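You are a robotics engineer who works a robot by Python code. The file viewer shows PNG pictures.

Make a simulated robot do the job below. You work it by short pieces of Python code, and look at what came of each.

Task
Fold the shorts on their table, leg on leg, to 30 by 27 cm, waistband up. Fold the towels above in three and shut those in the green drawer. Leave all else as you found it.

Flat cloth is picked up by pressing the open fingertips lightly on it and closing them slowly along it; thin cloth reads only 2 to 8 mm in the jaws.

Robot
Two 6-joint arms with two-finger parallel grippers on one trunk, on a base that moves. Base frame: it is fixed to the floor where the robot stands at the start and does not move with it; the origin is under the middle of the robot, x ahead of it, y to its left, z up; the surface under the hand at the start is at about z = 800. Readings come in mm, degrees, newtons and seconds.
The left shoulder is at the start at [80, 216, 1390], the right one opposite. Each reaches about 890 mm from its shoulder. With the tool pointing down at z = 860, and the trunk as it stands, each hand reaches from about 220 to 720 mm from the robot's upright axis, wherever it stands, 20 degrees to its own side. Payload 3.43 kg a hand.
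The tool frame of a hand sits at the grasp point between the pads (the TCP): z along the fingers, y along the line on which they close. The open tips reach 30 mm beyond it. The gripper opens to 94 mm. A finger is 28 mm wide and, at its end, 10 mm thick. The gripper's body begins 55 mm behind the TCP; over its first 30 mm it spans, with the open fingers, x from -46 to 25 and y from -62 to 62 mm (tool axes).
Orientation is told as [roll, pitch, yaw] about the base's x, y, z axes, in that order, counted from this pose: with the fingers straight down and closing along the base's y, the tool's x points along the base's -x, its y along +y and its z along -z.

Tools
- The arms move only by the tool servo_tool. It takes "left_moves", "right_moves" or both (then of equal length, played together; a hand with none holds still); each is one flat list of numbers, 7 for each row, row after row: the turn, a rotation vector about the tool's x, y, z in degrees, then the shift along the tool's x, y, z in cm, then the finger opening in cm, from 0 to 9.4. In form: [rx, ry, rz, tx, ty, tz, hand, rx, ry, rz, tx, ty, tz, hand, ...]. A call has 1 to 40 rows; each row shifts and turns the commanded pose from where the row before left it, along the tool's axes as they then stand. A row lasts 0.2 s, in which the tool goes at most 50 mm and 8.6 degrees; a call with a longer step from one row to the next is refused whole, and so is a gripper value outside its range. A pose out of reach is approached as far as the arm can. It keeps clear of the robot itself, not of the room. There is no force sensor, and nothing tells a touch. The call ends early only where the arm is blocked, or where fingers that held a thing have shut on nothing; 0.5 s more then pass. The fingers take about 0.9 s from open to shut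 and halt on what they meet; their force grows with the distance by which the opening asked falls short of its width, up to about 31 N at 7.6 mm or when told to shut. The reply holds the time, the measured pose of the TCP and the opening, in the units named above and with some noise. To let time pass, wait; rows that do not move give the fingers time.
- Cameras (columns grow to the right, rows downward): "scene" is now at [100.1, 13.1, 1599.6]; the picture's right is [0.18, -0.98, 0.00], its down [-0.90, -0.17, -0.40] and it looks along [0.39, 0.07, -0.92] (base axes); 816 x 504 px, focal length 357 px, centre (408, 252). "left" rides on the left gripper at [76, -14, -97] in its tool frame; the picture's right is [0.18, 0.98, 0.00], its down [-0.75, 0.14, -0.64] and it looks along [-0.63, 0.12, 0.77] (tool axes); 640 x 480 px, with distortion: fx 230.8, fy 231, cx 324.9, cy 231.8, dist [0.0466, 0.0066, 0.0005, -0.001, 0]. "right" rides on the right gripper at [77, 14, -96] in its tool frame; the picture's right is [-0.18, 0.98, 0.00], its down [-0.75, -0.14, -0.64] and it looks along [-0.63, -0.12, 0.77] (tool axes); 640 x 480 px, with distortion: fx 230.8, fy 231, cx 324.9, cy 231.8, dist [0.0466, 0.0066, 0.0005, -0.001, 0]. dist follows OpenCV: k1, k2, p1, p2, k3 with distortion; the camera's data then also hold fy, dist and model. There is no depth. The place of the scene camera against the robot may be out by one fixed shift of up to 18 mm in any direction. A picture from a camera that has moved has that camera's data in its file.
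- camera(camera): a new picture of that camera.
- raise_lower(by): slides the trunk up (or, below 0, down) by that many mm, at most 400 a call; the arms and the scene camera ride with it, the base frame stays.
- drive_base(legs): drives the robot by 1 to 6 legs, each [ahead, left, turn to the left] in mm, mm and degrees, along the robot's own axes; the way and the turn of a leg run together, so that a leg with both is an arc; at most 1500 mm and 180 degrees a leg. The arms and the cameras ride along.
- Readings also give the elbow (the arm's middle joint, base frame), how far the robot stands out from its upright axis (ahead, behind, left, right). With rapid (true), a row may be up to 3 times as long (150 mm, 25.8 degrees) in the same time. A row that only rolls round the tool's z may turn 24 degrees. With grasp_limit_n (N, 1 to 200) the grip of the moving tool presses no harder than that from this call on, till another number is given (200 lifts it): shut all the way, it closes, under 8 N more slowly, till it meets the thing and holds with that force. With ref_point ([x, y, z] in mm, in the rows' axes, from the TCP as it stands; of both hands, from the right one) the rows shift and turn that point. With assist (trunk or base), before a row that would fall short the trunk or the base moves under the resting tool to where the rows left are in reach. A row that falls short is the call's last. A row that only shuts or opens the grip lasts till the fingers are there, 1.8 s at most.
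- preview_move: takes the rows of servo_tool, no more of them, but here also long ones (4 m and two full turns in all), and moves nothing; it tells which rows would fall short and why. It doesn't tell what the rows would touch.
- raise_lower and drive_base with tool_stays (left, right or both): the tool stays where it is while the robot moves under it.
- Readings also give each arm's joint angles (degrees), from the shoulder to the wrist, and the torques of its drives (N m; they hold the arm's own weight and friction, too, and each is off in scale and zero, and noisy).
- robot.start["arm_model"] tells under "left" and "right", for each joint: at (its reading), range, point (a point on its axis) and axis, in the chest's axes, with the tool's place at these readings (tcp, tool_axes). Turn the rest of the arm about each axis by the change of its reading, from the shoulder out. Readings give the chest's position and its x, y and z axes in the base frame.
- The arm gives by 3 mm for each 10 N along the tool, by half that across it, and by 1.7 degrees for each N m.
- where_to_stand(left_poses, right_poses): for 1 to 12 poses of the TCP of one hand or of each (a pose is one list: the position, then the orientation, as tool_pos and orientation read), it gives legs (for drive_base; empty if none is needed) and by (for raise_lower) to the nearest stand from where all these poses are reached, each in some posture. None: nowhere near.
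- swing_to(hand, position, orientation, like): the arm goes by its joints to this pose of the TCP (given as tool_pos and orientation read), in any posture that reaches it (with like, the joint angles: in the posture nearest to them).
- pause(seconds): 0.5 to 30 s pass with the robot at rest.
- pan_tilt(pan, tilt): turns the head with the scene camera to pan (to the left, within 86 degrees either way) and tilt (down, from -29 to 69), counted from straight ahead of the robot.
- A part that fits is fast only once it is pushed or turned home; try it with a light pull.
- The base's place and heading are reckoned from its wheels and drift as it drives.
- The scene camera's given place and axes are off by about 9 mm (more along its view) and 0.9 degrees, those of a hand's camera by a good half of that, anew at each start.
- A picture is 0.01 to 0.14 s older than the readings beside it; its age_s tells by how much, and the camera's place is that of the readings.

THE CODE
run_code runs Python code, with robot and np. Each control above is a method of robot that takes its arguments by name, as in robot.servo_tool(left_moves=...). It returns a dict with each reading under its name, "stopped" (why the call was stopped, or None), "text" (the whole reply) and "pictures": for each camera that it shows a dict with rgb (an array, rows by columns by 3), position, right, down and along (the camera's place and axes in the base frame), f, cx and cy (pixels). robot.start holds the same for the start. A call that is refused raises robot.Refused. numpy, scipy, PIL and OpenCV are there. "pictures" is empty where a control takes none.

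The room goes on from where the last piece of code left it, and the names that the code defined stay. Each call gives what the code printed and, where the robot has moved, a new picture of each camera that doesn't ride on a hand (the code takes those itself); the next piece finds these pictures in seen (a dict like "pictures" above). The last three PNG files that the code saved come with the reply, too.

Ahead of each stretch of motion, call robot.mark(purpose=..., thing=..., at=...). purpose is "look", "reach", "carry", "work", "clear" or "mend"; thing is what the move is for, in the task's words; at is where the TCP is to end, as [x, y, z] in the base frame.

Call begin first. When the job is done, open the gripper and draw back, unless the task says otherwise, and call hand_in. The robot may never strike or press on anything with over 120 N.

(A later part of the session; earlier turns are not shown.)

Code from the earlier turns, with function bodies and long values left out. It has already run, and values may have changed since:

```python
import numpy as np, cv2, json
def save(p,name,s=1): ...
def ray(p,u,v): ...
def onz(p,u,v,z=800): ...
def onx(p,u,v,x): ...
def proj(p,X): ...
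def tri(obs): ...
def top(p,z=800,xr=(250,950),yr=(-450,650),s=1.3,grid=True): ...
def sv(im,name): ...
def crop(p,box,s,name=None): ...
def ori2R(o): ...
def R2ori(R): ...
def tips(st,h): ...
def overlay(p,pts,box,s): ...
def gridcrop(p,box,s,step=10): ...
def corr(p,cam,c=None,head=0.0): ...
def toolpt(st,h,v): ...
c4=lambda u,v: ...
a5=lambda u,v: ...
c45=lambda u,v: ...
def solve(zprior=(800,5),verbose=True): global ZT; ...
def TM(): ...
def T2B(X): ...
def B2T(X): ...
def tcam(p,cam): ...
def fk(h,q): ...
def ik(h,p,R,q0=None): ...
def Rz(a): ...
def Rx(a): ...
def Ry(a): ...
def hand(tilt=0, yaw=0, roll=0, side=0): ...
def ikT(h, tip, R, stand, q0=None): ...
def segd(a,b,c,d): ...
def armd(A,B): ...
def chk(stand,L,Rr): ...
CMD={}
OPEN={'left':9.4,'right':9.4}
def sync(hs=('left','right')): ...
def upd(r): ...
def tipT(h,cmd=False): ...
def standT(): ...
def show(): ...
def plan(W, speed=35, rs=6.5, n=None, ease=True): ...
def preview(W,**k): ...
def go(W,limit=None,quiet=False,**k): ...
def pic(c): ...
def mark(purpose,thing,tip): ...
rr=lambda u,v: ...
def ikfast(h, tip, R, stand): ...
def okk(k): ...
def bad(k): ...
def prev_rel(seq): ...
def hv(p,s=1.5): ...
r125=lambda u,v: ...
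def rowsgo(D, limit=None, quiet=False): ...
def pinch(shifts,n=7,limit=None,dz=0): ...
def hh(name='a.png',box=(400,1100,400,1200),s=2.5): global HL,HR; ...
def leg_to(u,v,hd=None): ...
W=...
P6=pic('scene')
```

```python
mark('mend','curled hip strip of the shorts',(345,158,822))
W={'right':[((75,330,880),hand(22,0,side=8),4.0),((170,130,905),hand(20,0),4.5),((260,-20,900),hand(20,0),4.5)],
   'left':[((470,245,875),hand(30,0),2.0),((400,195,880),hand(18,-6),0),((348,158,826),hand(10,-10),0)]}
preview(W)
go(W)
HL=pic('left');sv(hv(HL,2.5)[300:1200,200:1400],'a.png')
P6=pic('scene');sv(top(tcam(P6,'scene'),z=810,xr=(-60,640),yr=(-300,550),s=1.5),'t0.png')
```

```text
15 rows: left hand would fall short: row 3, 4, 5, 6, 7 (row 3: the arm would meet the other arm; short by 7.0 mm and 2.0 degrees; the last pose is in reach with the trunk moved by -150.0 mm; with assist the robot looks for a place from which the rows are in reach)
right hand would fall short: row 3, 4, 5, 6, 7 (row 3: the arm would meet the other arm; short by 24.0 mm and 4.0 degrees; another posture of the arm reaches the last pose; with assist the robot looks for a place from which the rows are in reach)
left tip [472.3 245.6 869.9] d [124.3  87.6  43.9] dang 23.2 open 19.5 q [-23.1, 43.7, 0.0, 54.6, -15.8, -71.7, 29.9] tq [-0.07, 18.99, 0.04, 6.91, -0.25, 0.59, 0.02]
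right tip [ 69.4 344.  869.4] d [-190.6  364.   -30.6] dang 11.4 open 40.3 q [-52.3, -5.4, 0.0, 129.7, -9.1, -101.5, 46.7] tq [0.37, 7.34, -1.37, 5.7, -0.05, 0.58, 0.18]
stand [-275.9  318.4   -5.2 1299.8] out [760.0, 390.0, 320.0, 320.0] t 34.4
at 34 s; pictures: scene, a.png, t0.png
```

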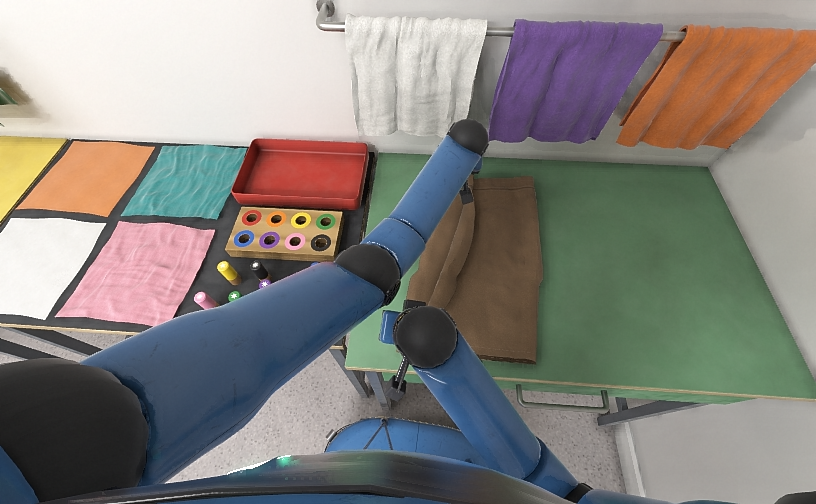

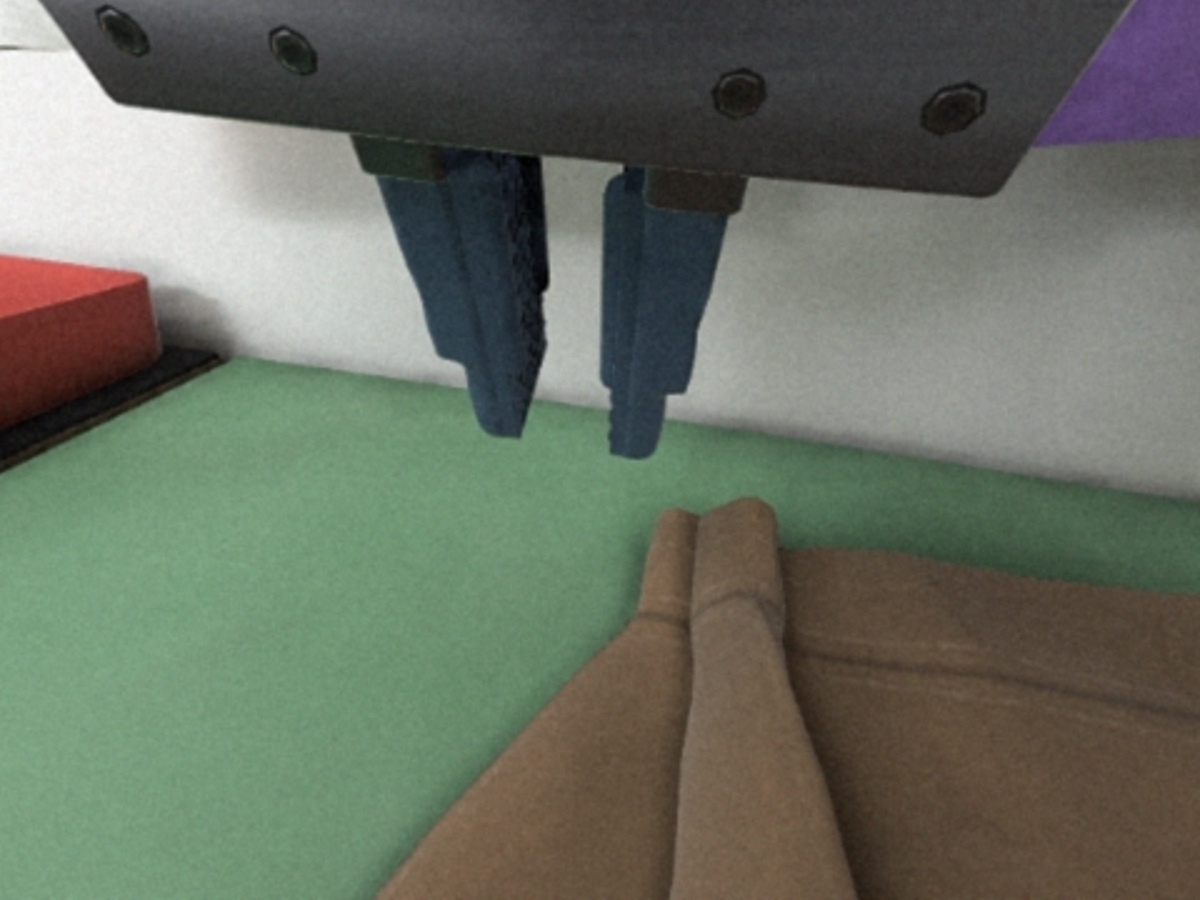

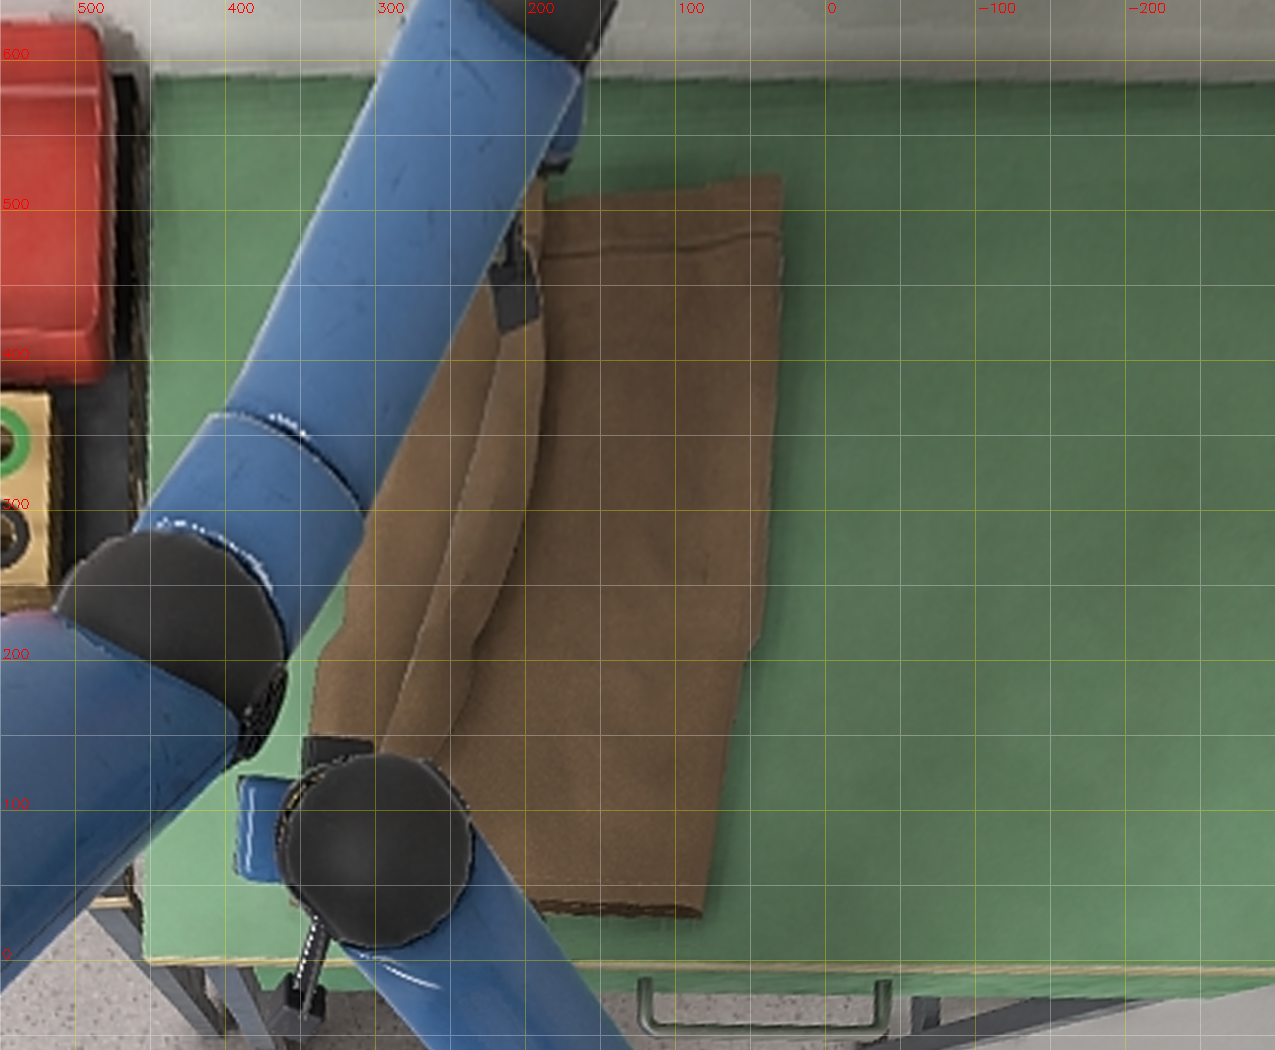

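```python
sync();OPEN['left']=2.0;OPEN['right']=4.0
def go(W,limit=None,quiet=False,force=False,**k):
    rows,poses=plan(W,**k);N=len(list(rows.values())[0]);assert N<=40,N
    kw={h+'_moves':[float(v) for v in rows[h].ravel()] for h in rows}
    tx=robot.preview_move(**kw)['text']
    if 'every row is in reach' not in tx and not force: raise RuntimeError(f'{N} rows: '+tx[:700])
    if limit: kw['grasp_limit_n']=limit
    r=upd(robot.servo_tool(**kw))
    for h in rows: CMD[h]=poses[h][-1];OPEN[h]=rows[h][-1][6]
    off=[h for h in rows if np.linalg.norm(tipT(h)[0]-tipT(h,True)[0])>12]
    if r.get('stopped') or off:
        print(r['text'][:500]);show();sync(list(rows));raise RuntimeError('move ended short')
    if not quiet: show()
    return r
W={'right':[((75,250,885),hand(24,0,side=8),4.0),((150,90,900),hand(22,0),4.5),((260,-20,900),hand(20,0),4.5)],
   'left':[((470,243,873),hand(30,0),2.0),((420,205,878),hand(20,-6),0),((348,160,828),hand(10,-10),0)]}
go(W)
HL=pic('left');sv(hv(HL,2.5)[300:1200,200:1400],'a.png')
P6=pic('scene');sv(top(tcam(P6,'scene'),z=810,xr=(-60,640),yr=(-300,550),s=1.5),'t0.png')
```

```text
Traceback (most recent call last):
  File "code30", line 18, in <module>
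    go(W)
    ~~^^^
  File "code30", line 7, in go
    if 'every row is in reach' not in tx and not force: raise RuntimeError(f'{N} rows: '+tx[:700])
                                                        ^^^^^^^^^^^^^^^^^^^^^^^^^^^^^^^^^^^^^^^^^^
RuntimeError: 14 rows: right hand would fall short: row 1, 2, 3, 4 (row 1: the arm would meet the other arm; short by 14.0 mm and 1.0 degrees; another posture of the arm reaches the last pose; with assist the robot looks for a place from which the rows are in reach)
at 34 s; pictures: scene
```

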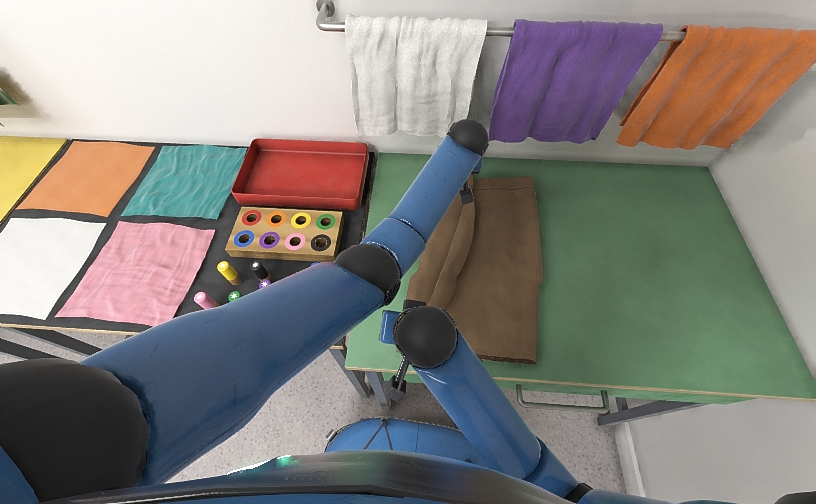

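```python
t,R=tipT('right',True);print(t,R[:,2])
for first in [((60,260,865),R),((50,260,862),R),((45,250,860),hand(22,0,side=8))]:
    W={'right':[(first[0],first[1],4.0),((110,100,880),hand(22,0),4.5),((260,-20,900),hand(20,0),4.5)],
       'left':[(None,None,2.0),((440,220,875),hand(24,-4),0),((348,160,828),hand(10,-10),0)]}
    preview(W)
```

```text
[ 69.40832283 343.98925964 869.44149132] [ 0.37187003  0.17337632 -0.91195029]
15 rows: every row is in reach
15 rows: every row is in reach
15 rows: every row is in reach
at 34 s; pictures: scene
```

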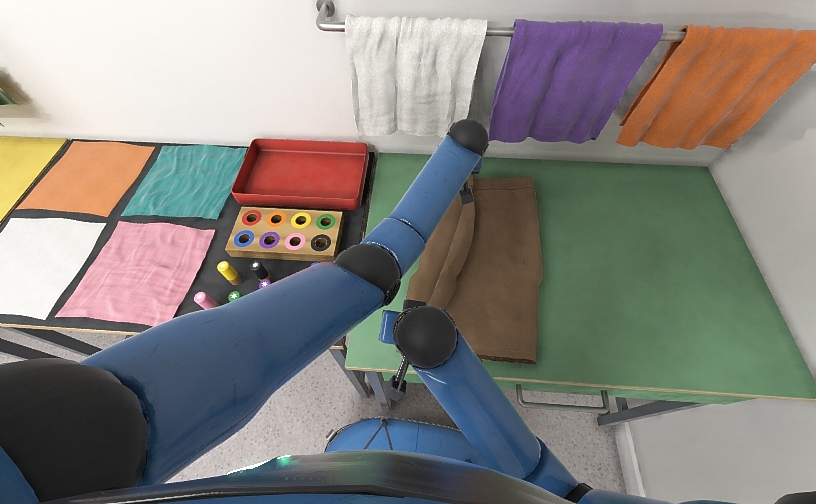

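```python
W={'right':[((60,260,866),R,4.0),((110,100,880),hand(22,0),4.5),((260,-20,900),hand(20,0),4.5)],
   'left':[(None,None,2.0),((440,220,875),hand(24,-4),0),((348,160,828),hand(10,-10),0)]}
go(W)
HL=pic('left');sv(hv(HL,2.5)[300:1200,200:1400],'a.png')
P6=pic('scene');sv(top(tcam(P6,'scene'),z=810,xr=(-60,640),yr=(-300,550),s=1.5),'t0.png')
```

```text
left tip [348.2 159.9 827.3] d [ 0.2 -0.1 -0.7] dang 0.1 open 0.0 q [-31.4, 44.4, 0.0, 50.9, -4.6, -86.3, 26.5] tq [0.54, 18.66, -0.13, 6.75, 0.07, 0.14, -0.02]
right tip [261.  -19.8 899.1] d [ 1.   0.2 -0.9] dang 0.3 open 43.4 q [11.1, 15.6, 0.0, 111.0, 6.0, -107.4, -13.7] tq [0.6, 13.11, -1.35, 6.0, 0.12, 0.53, 0.17]
stand [-276.   318.4   -5.2 1299.8] out [660.0, 390.0, 320.0, 340.0] t 38.0
at 38 s; pictures: scene, a.png, t0.png
```

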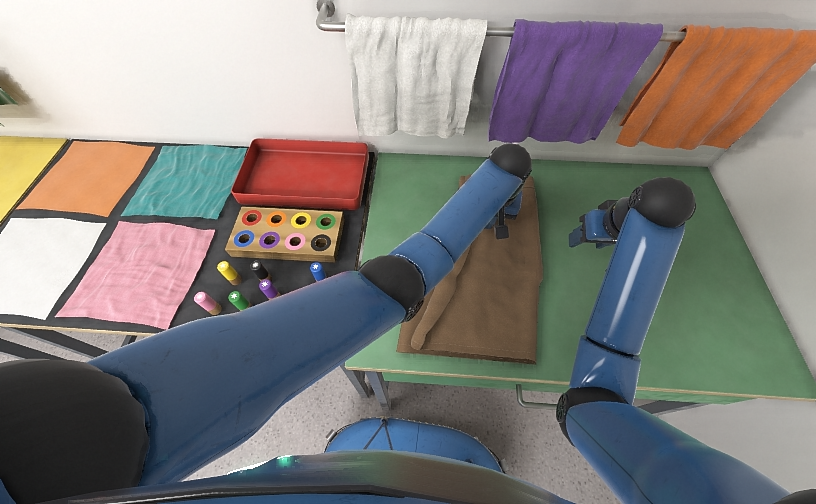

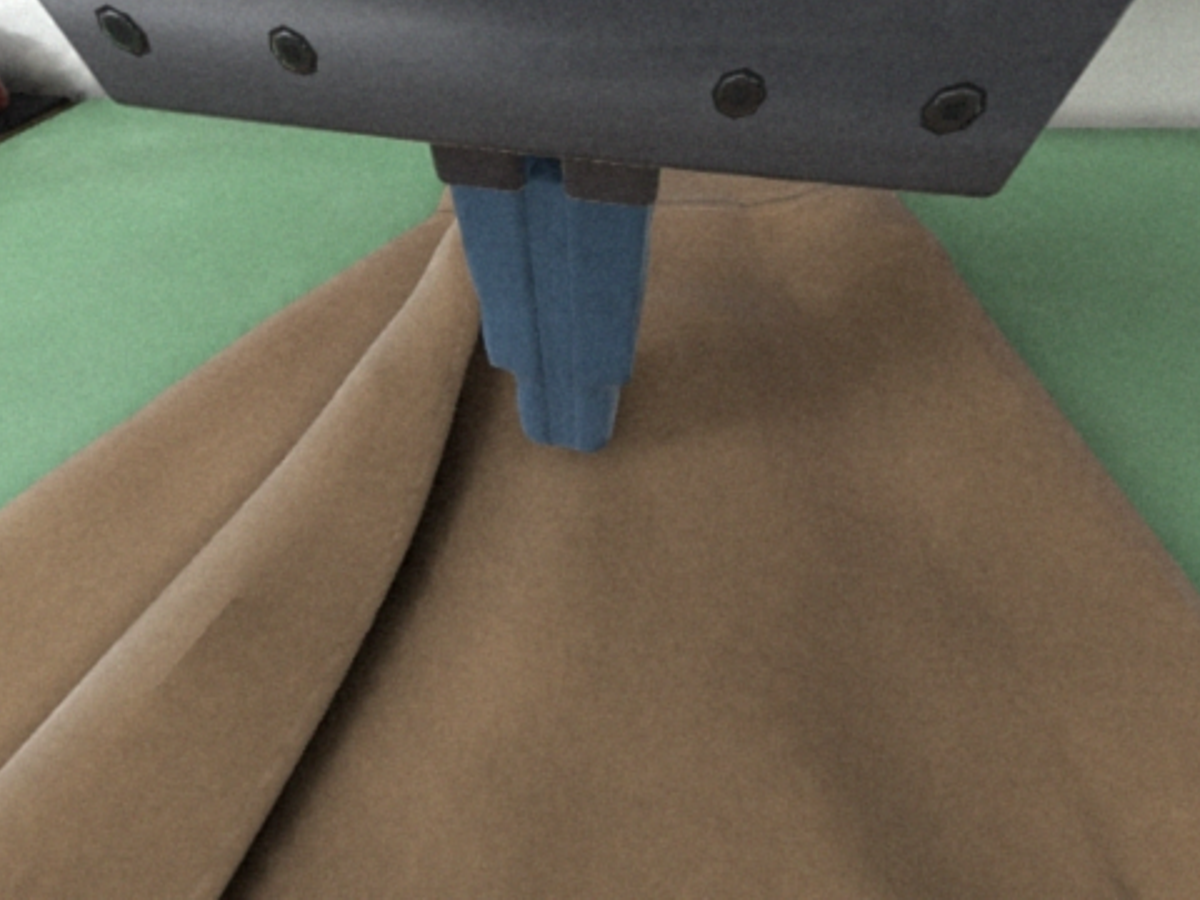

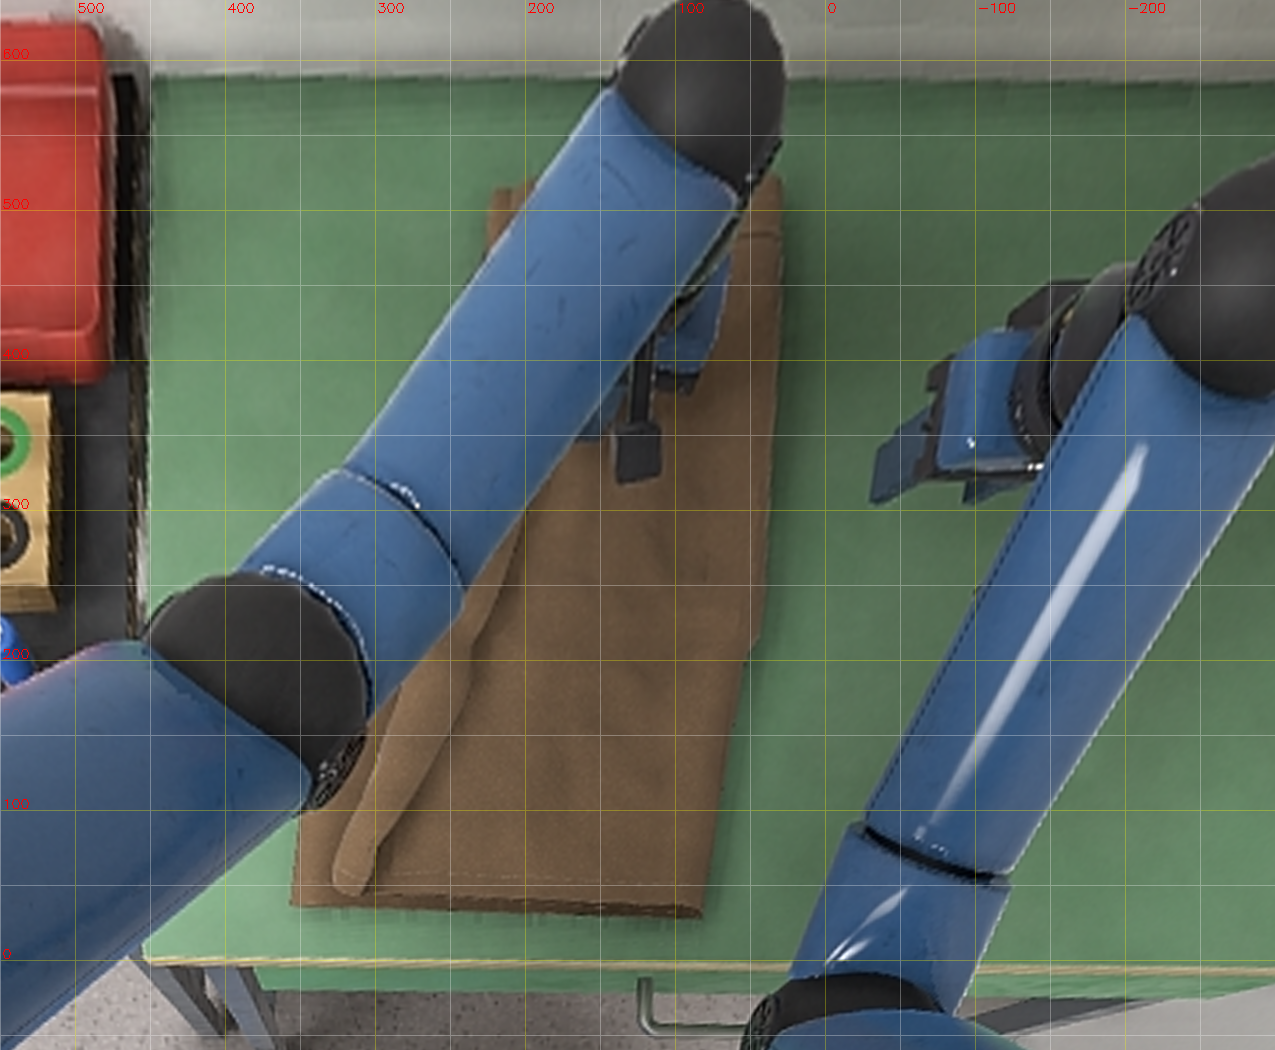

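```python
q=tcam(HL,'left');Q6=tcam(P6,'scene')
hp=lambda x,y,ox=200,oy=300,s=2.5:(640-(x+ox)/s,480-(y+oy)/s)
for z in (805,810,815,820,825):
    print(z,[onz(q,*hp(x,y),z).round()[:2] for x,y in[(222,895),(330,700),(420,520),(470,350)]],[onz(q,*hp(x,y),z).round()[:2] for x,y in[(0,770),(250,500),(420,280)]])
c=np.array(Q6['position'])
for z in (805,810,815,820,825):
    print(z,[(c+(np.array([u,v,810])-c)*(z-c[2])/(810-c[2])).round()[:2] for u,v in[(250,218),(300,200),(350,189),(400,187)]],[(c+(np.array([u,v,810])-c)*(z-c[2])/(810-c[2])).round()[:2] for u,v in[(300,250),(350,236),(400,222)]])
```

```text
805 [array([267., 211.]), array([292., 204.]), array([328., 197.]), array([388., 194.])] [array([283., 255.]), array([333., 238.]), array([424., 219.])]
810 [array([267., 209.]), array([290., 203.]), array([325., 195.]), array([383., 193.])] [array([282., 251.]), array([330., 235.]), array([418., 216.])]
815 [array([266., 207.]), array([289., 201.]), array([323., 194.]), array([377., 192.])] [array([281., 247.]), array([327., 232.]), array([411., 214.])]
820 [array([266., 205.]), array([287., 199.]), array([320., 192.]), array([372., 190.])] [array([280., 244.]), array([324., 229.]), array([404., 212.])]
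825 [array([265., 203.]), array([286., 197.]), array([317., 191.]), array([367., 189.])] [array([278., 240.]), array([321., 226.]), array([398., 209.])]
805 [array([253., 217.]), array([303., 199.]), array([354., 188.]), array([404., 186.])] [array([303., 250.]), array([354., 235.]), array([404., 221.])]
810 [array([250., 218.]), array([300., 200.]), array([350., 189.]), array([400., 187.])] [array([300., 250.]), array([350., 236.]), array([400., 222.])]
815 [array([247., 219.]), array([297., 201.]), array([346., 190.]), array([396., 188.])] [array([297., 250.]), array([346., 237.]), array([396., 223.])]
820 [array([244., 219.]), array([294., 202.]), array([343., 191.]), array([392., 189.])] [array([294., 251.]), array([343., 237.]), array([392., 223.])]
825 [array([241., 220.]), array([290., 203.]), array([339., 192.]), array([388., 190.])] [array([290., 251.]), array([339., 238.]), array([388., 224.])]
at 38 s; pictures: none, as the robot has not moved
```

```python
mark('mend','curled hip strip of the shorts',(340,268,815))
go({'left':[((335,168,810.5),hand(4,-10)),((338,215,810.5),None),((343,268,814),None)]},speed=14)
HL=pic('left');sv(hv(HL,2.5)[300:1200,200:1400],'a.png')
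```

```text
left tip [343.6 268.1 814.4] d [0.6 0.1 0.4] dang 0.2 open 0.0 q [-21.7, 35.8, 0.0, 64.6, -1.4, -96.6, 16.6] tq [0.12, 16.36, 0.08, 6.12, 0.08, -0.01, -0.08]
right tip [260.9 -19.6 899. ] d [ 0.9  0.4 -1. ] dang 0.3 open 43.4 q [11.0, 15.6, 0.0, 111.0, 6.0, -107.4, -13.7] tq [0.87, 13.4, -1.42, 5.77, 0.21, 0.45, 0.14]
stand [-275.9  318.4   -5.2 1299.8] out [660.0, 390.0, 320.0, 340.0] t 40.5
at 41 s; pictures: scene, a.png
```

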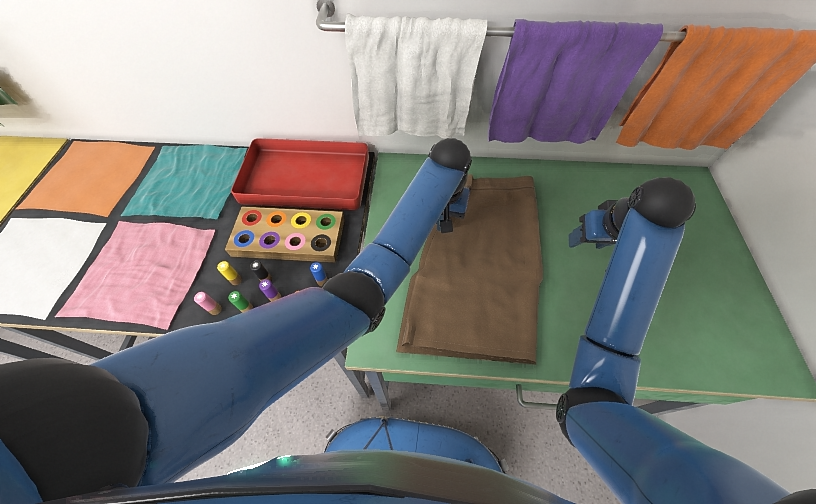

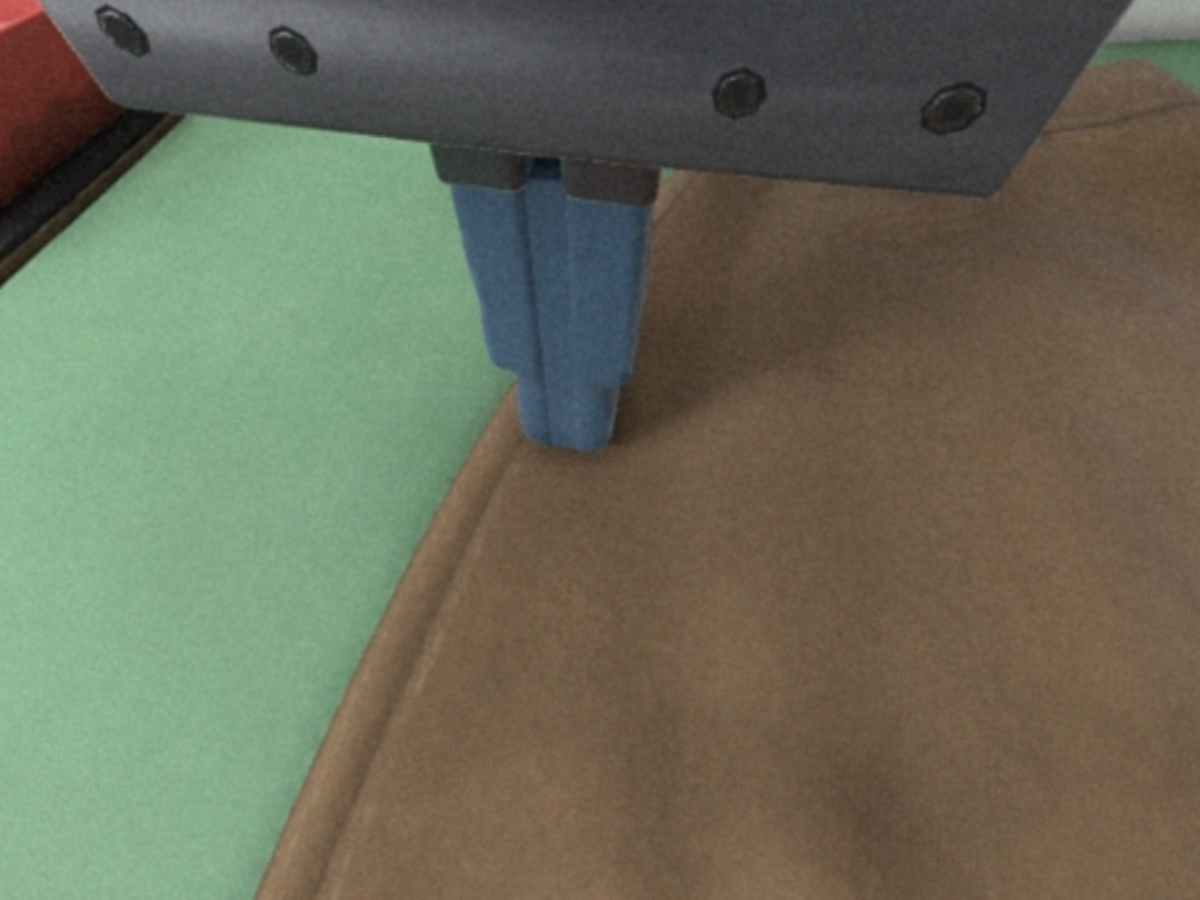

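```python
P7=pic('scene');sv(top(tcam(P7,'scene'),z=808,xr=(-40,620),yr=(-100,470),s=1.7),'t0.png')
HR=pic('right');sv(hv(HR,2),'a.png')
```

```text
at 41 s; pictures: t0.png, a.png
```

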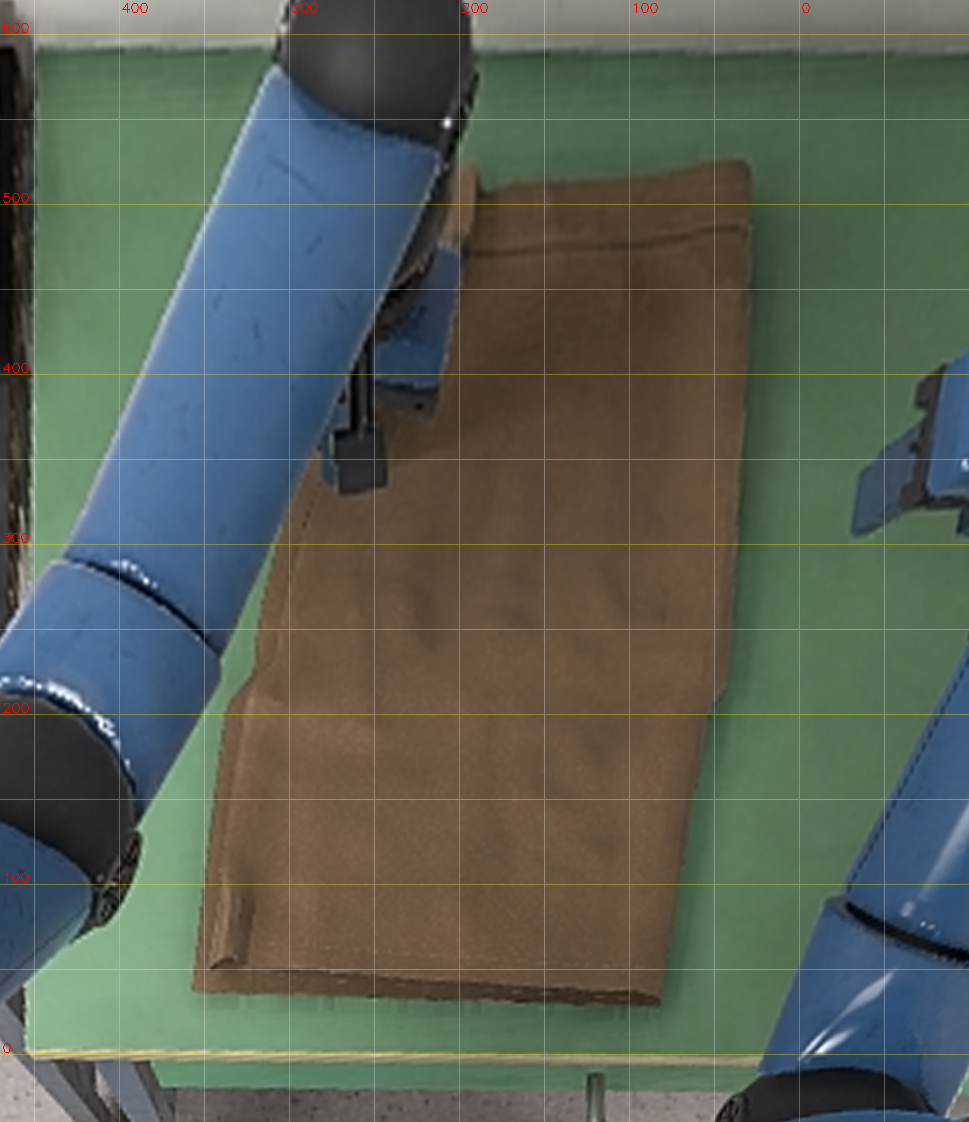

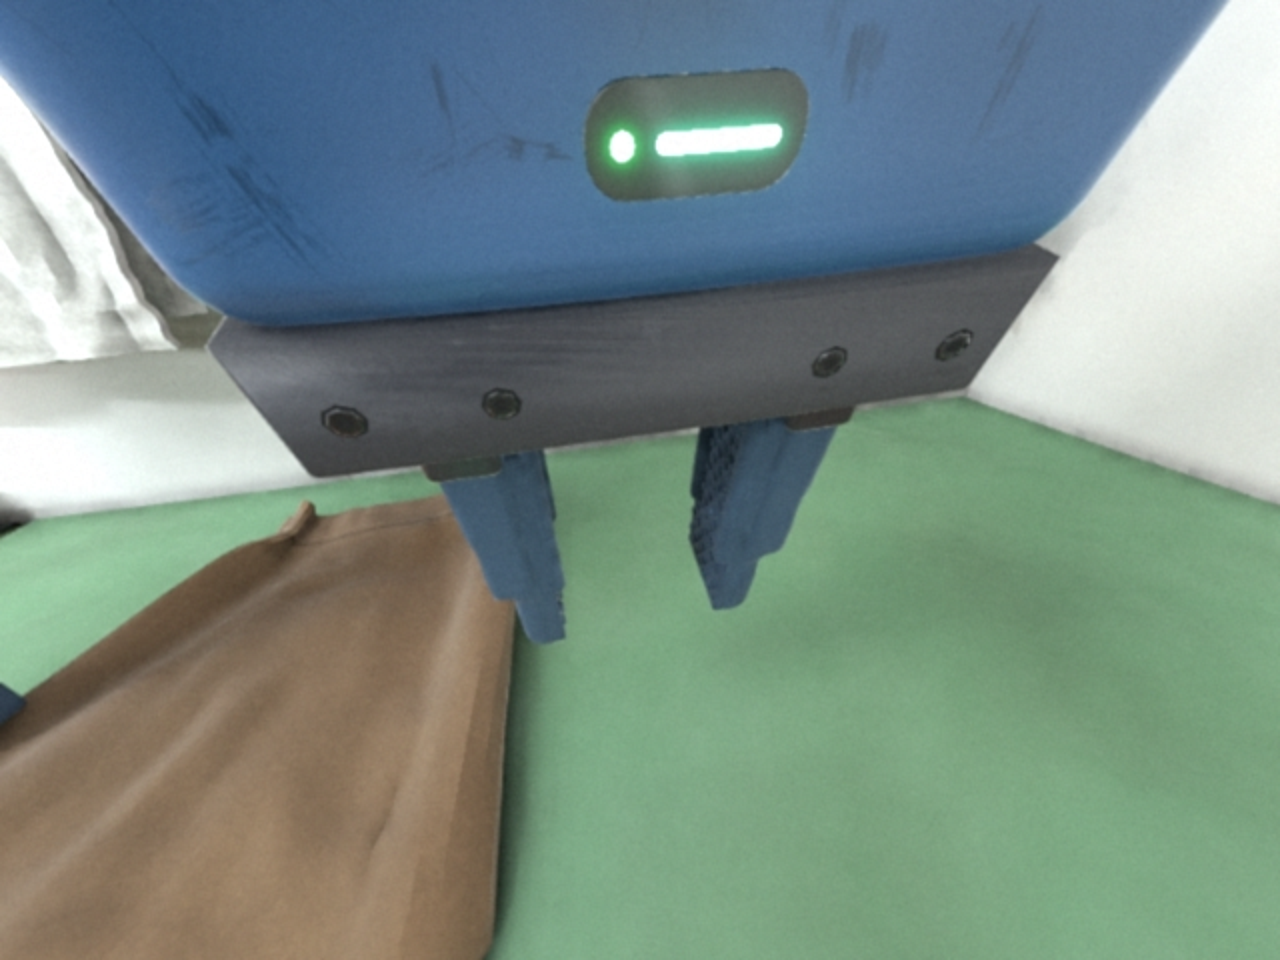

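```python
st=(-266,135,0,1300)
for L,Rr in [(((487,205,808),hand(35,-45)),((492,50,808),hand(35,45))),(((280,235,960),hand(40,-45)),((270,70,975),hand(40,45))),(((100,232,835),Ry(-15)@hand(35,-52)),((65,105,835),Ry(-15)@hand(35,38)))]:
    chk(st,L,Rr)
prev_rel([(st,{'left':((420,245,875),hand(32,-45)),'right':((420,10,875),hand(32,45))}),
 (st,{'left':((487,205,808),hand(35,-45)),'right':((492,50,808),hand(35,45))}),
 (st,{'left':((475,195,808),hand(35,-45)),'right':((480,62,808),hand(35,45))}),
 (st,{'left':((280,215,960),hand(40,-45)),'right':((270,82,975),hand(40,45))}),
 (st,{'left':((95,232,835),Ry(-15)@hand(35,-52)),'right':((65,102,835),Ry(-15)@hand(35,38))})])
```

```text
left q [ -5.  41.  47.  25. -62. -47.] err 0.0 elb [  77.  328. 1049.] wr [ 392.  300. 1001.]
   right q [ -3.  42.  45.  26. -62. -49.] err 0.0 elb [  82.  -64. 1054.] wr [ 397.  -45. 1000.]
   arm gap 179
   left q [  -1.   10.  123.   27. -100.  -31.] err 0.0 elb [-84. 348. 951.] wr [ 173.  342. 1140.]
   right q [  -7.   11.  125.   24. -102.  -26.] err 0.0 elb [-82. -68. 951.] wr [ 163.  -37. 1155.]
   arm gap 193
   left q [ -5. -32. 133.  27. -64. -55.] err 0.0 elb [-348.  363.  974.] wr [-30. 338. 999.]
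   right q [-46. -35. 134. -16. -54.   9.] err 0.0 elb [-309. -208.  982.] wr [-87.  22. 993.]
   arm gap 156
every row is in reach
at 41 s; pictures: scene
```

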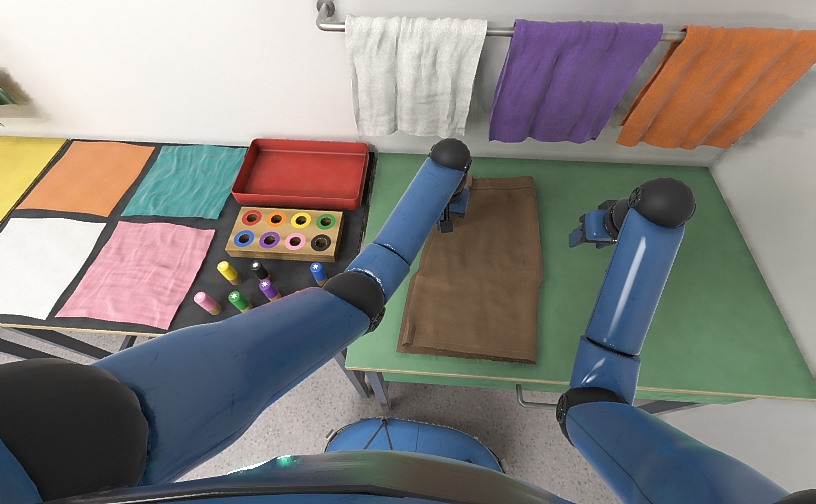

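```python
mark('reach','waistband corners of the shorts',(470,215,860))
go({'left':[((350,272,850),hand(10,-15),2.0),((405,258,880),hand(30,-40),6.0)],'right':[((300,-15,898),hand(24,15),5.0),((385,0,885),hand(30,35),6.0)]},quiet=True)
upd(robot.drive_base(legs=[leg_to(-268,150,0)],tool_stays='both'));sync();show()
go({'left':[((462,225,862),hand(35,-45),6.0)],'right':[((465,32,862),hand(35,45),6.0)]})
hh(box=(300,1200,400,1200))
P8=pic('scene');sv(top(tcam(P8,'scene'),z=803,xr=(-60,640),yr=(-500,550)),'t0.png')
a=top(tcam(HL,'left'),z=810,xr=(400,620),yr=(90,310),s=3.5);b=top(tcam(HR,'right'),z=810,xr=(400,620),yr=(-60,160),s=3.5)
sv(np.hstack([a,b]),'b.png')
```

```text
left tip [405.5 256.  879.9] d [0. 0. 0.] dang 0.0 open 60.1 q [-3.7, 25.4, 0.0, 88.7, 17.2, -89.2, -32.8] tq [0.52, 14.09, 0.03, 6.38, 0.38, 0.5, -0.02]
right tip [386.4  -1.1 883.3] d [0. 0. 0.] dang 0.0 open 60.5 q [0.1, 21.6, 0.0, 95.4, 16.7, -91.9, -31.2] tq [1.1, 15.69, -1.31, 6.31, 0.47, 0.57, 0.13]
stand [-2.5860e+02  1.5110e+02  4.0000e-01  1.2998e+03] out [700.0, 360.0, 360.0, 340.0] t 47.1
left tip [461.8 225.1 862.5] d [-0.2  0.1  0.5] dang 0.3 open 60.1 q [-4.6, 33.0, 0.0, 70.7, 22.4, -76.9, -40.2] tq [0.18, 15.42, -0.13, 7.29, 0.44, 0.42, 0.03]
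right tip [464.5  32.4 862.2] d [-0.5  0.4  0.2] dang 0.2 open 60.5 q [-0.5, 32.9, 0.0, 70.6, 24.4, -78.1, -44.2] tq [1.25, 18.96, -1.33, 6.91, 0.55, 0.46, 0.11]
stand [-2.5860e+02  1.5110e+02  4.0000e-01  1.2998e+03] out [760.0, 360.0, 360.0, 340.0] t 48.6
at 49 s; pictures: scene, a.png, t0.png, b.png
```

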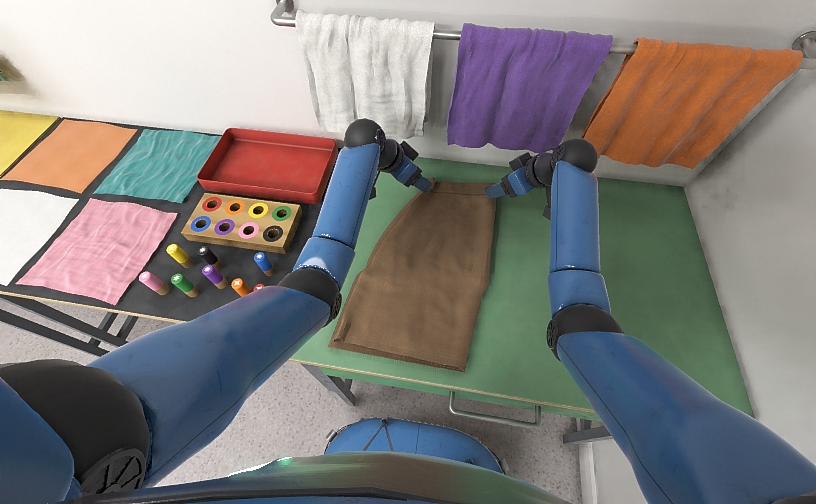

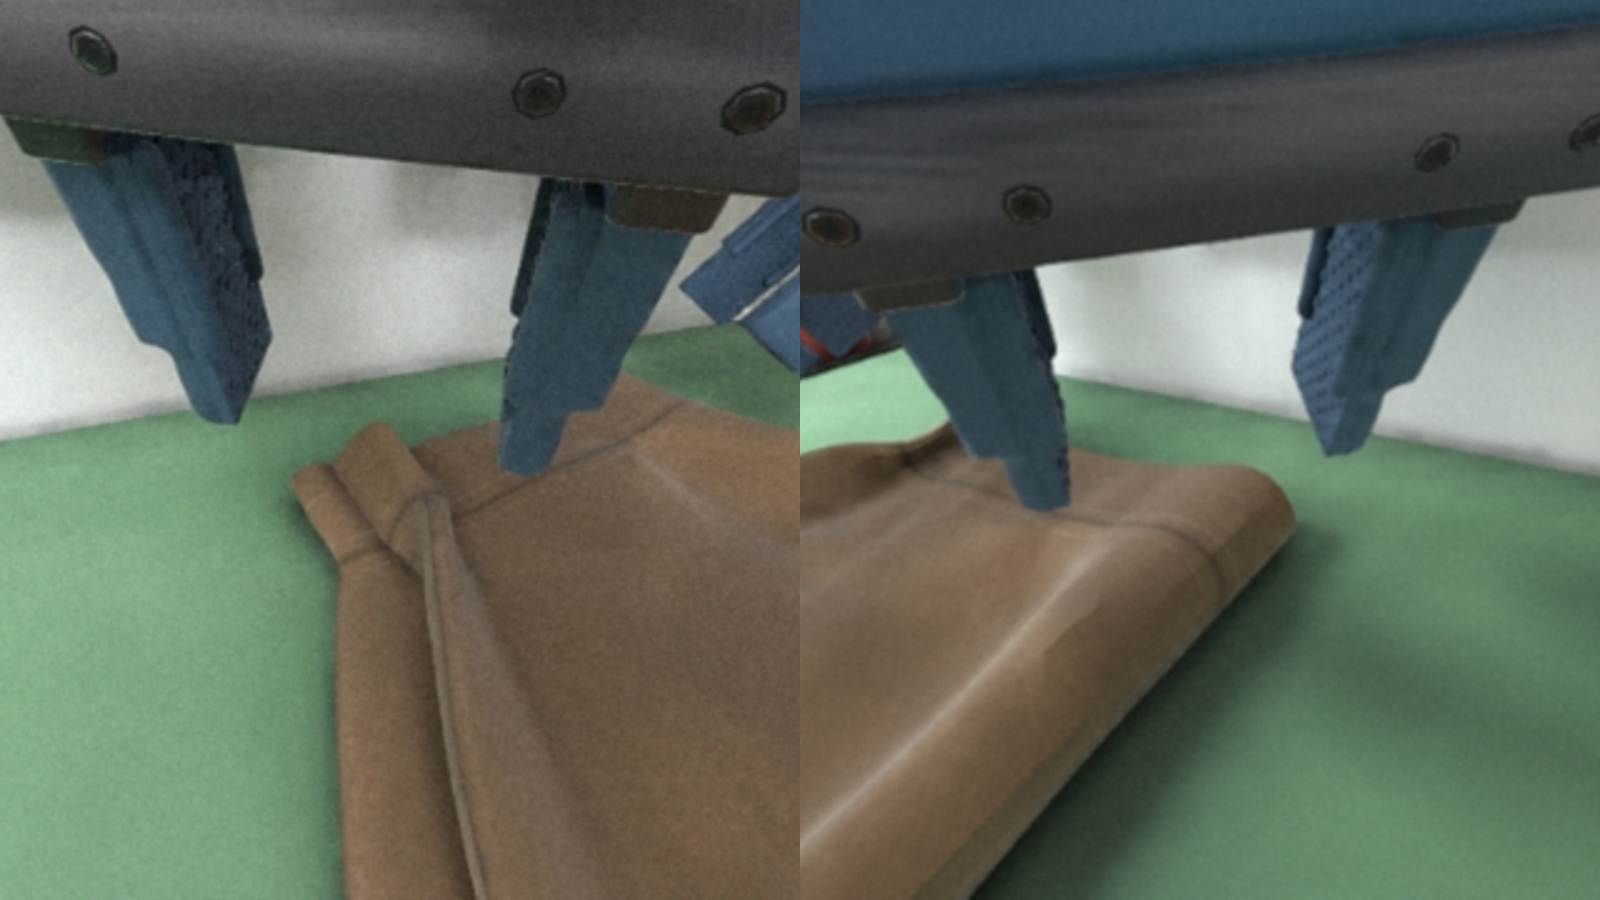

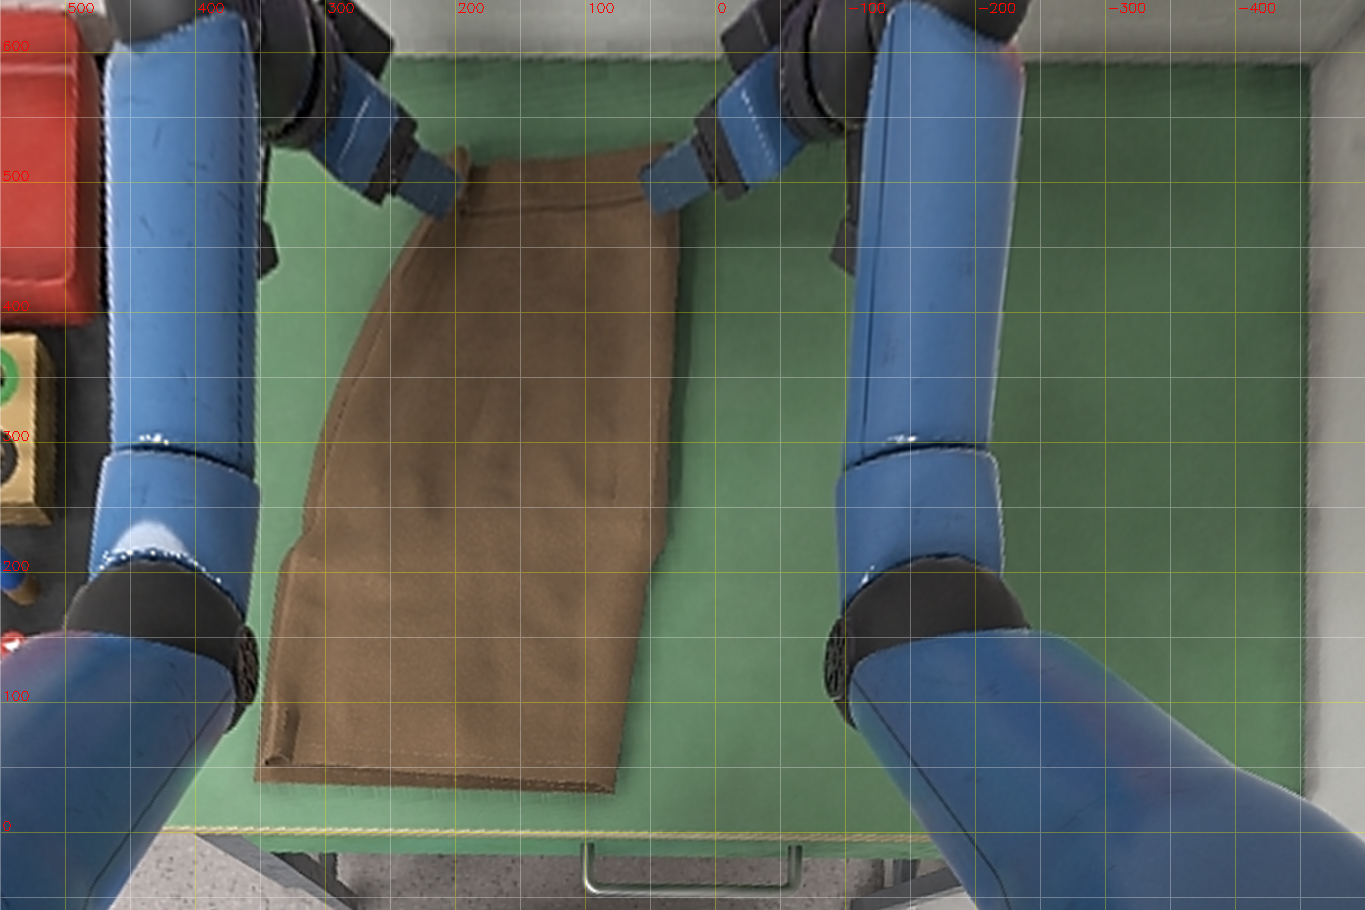

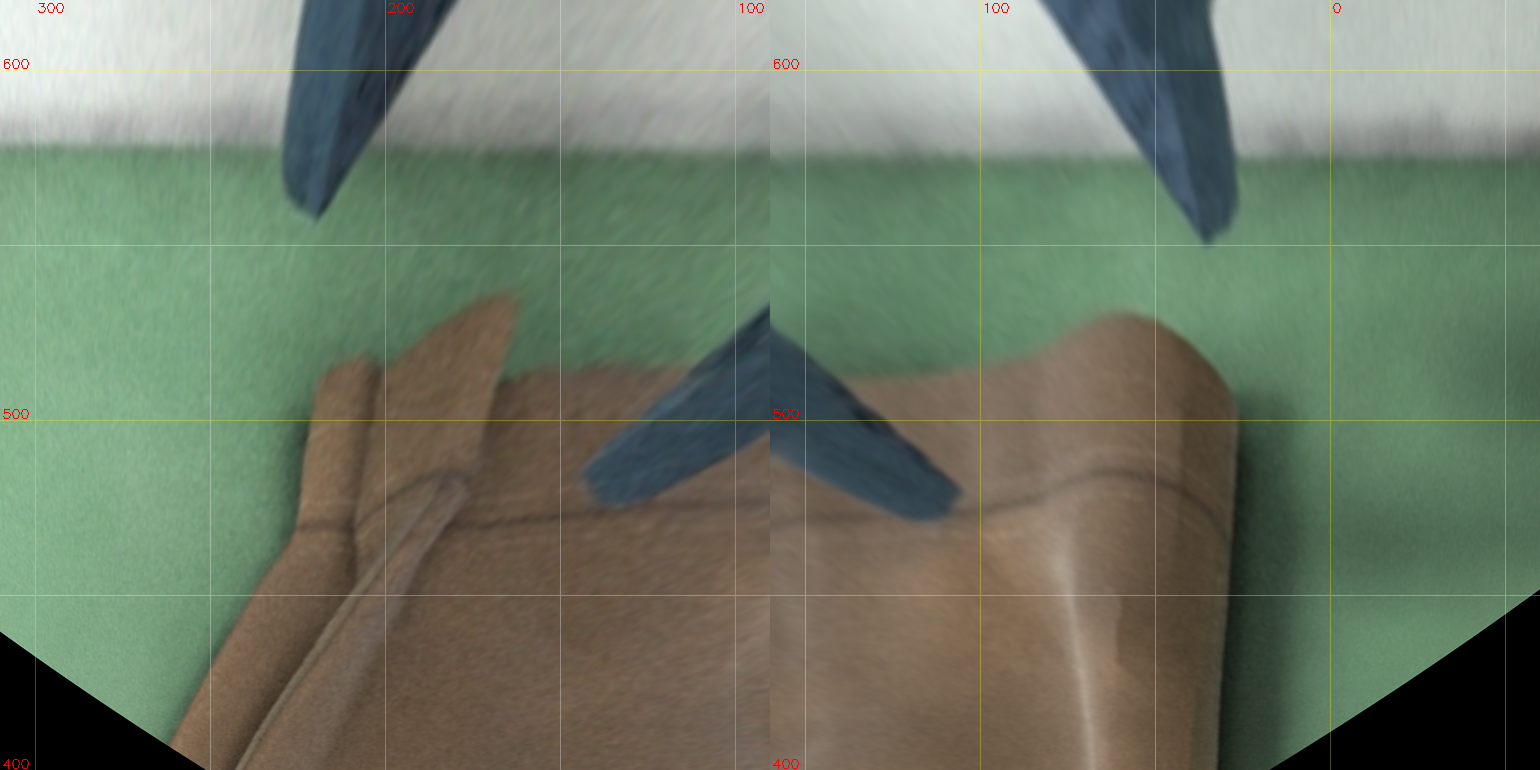

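```python
mark('reach','waistband corners of the shorts',(495,197,813))
RL=hand(35,-40,side=-5);RR=hand(35,45,side=5)
go({'left':[((488,203,835),RL,6.4),((494.7,197,813),RL,6.4)],'right':[((487,47,835),RR,6.4),((493.2,52,813),RR,6.4)]},speed=14)
hh(box=(300,1200,400,1200))
```

```text
left tip [495.  197.2 813.4] d [0.3 0.2 0.4] dang 0.1 open 63.2 q [-6.6, 41.2, 0.0, 47.2, 25.0, -62.3, -38.5] tq [0.2, 16.89, -0.18, 6.92, 0.5, 0.35, 0.06]
right tip [493.6  52.3 813.5] d [0.4 0.3 0.5] dang 0.4 open 63.5 q [-1.3, 42.0, 0.0, 45.6, 29.1, -66.3, -49.1] tq [0.93, 20.73, -1.35, 6.82, 0.49, 0.36, 0.19]
stand [-2.5860e+02  1.5110e+02  4.0000e-01  1.2998e+03] out [790.0, 360.0, 360.0, 340.0] t 50.5
at 51 s; pictures: scene, a.png
```

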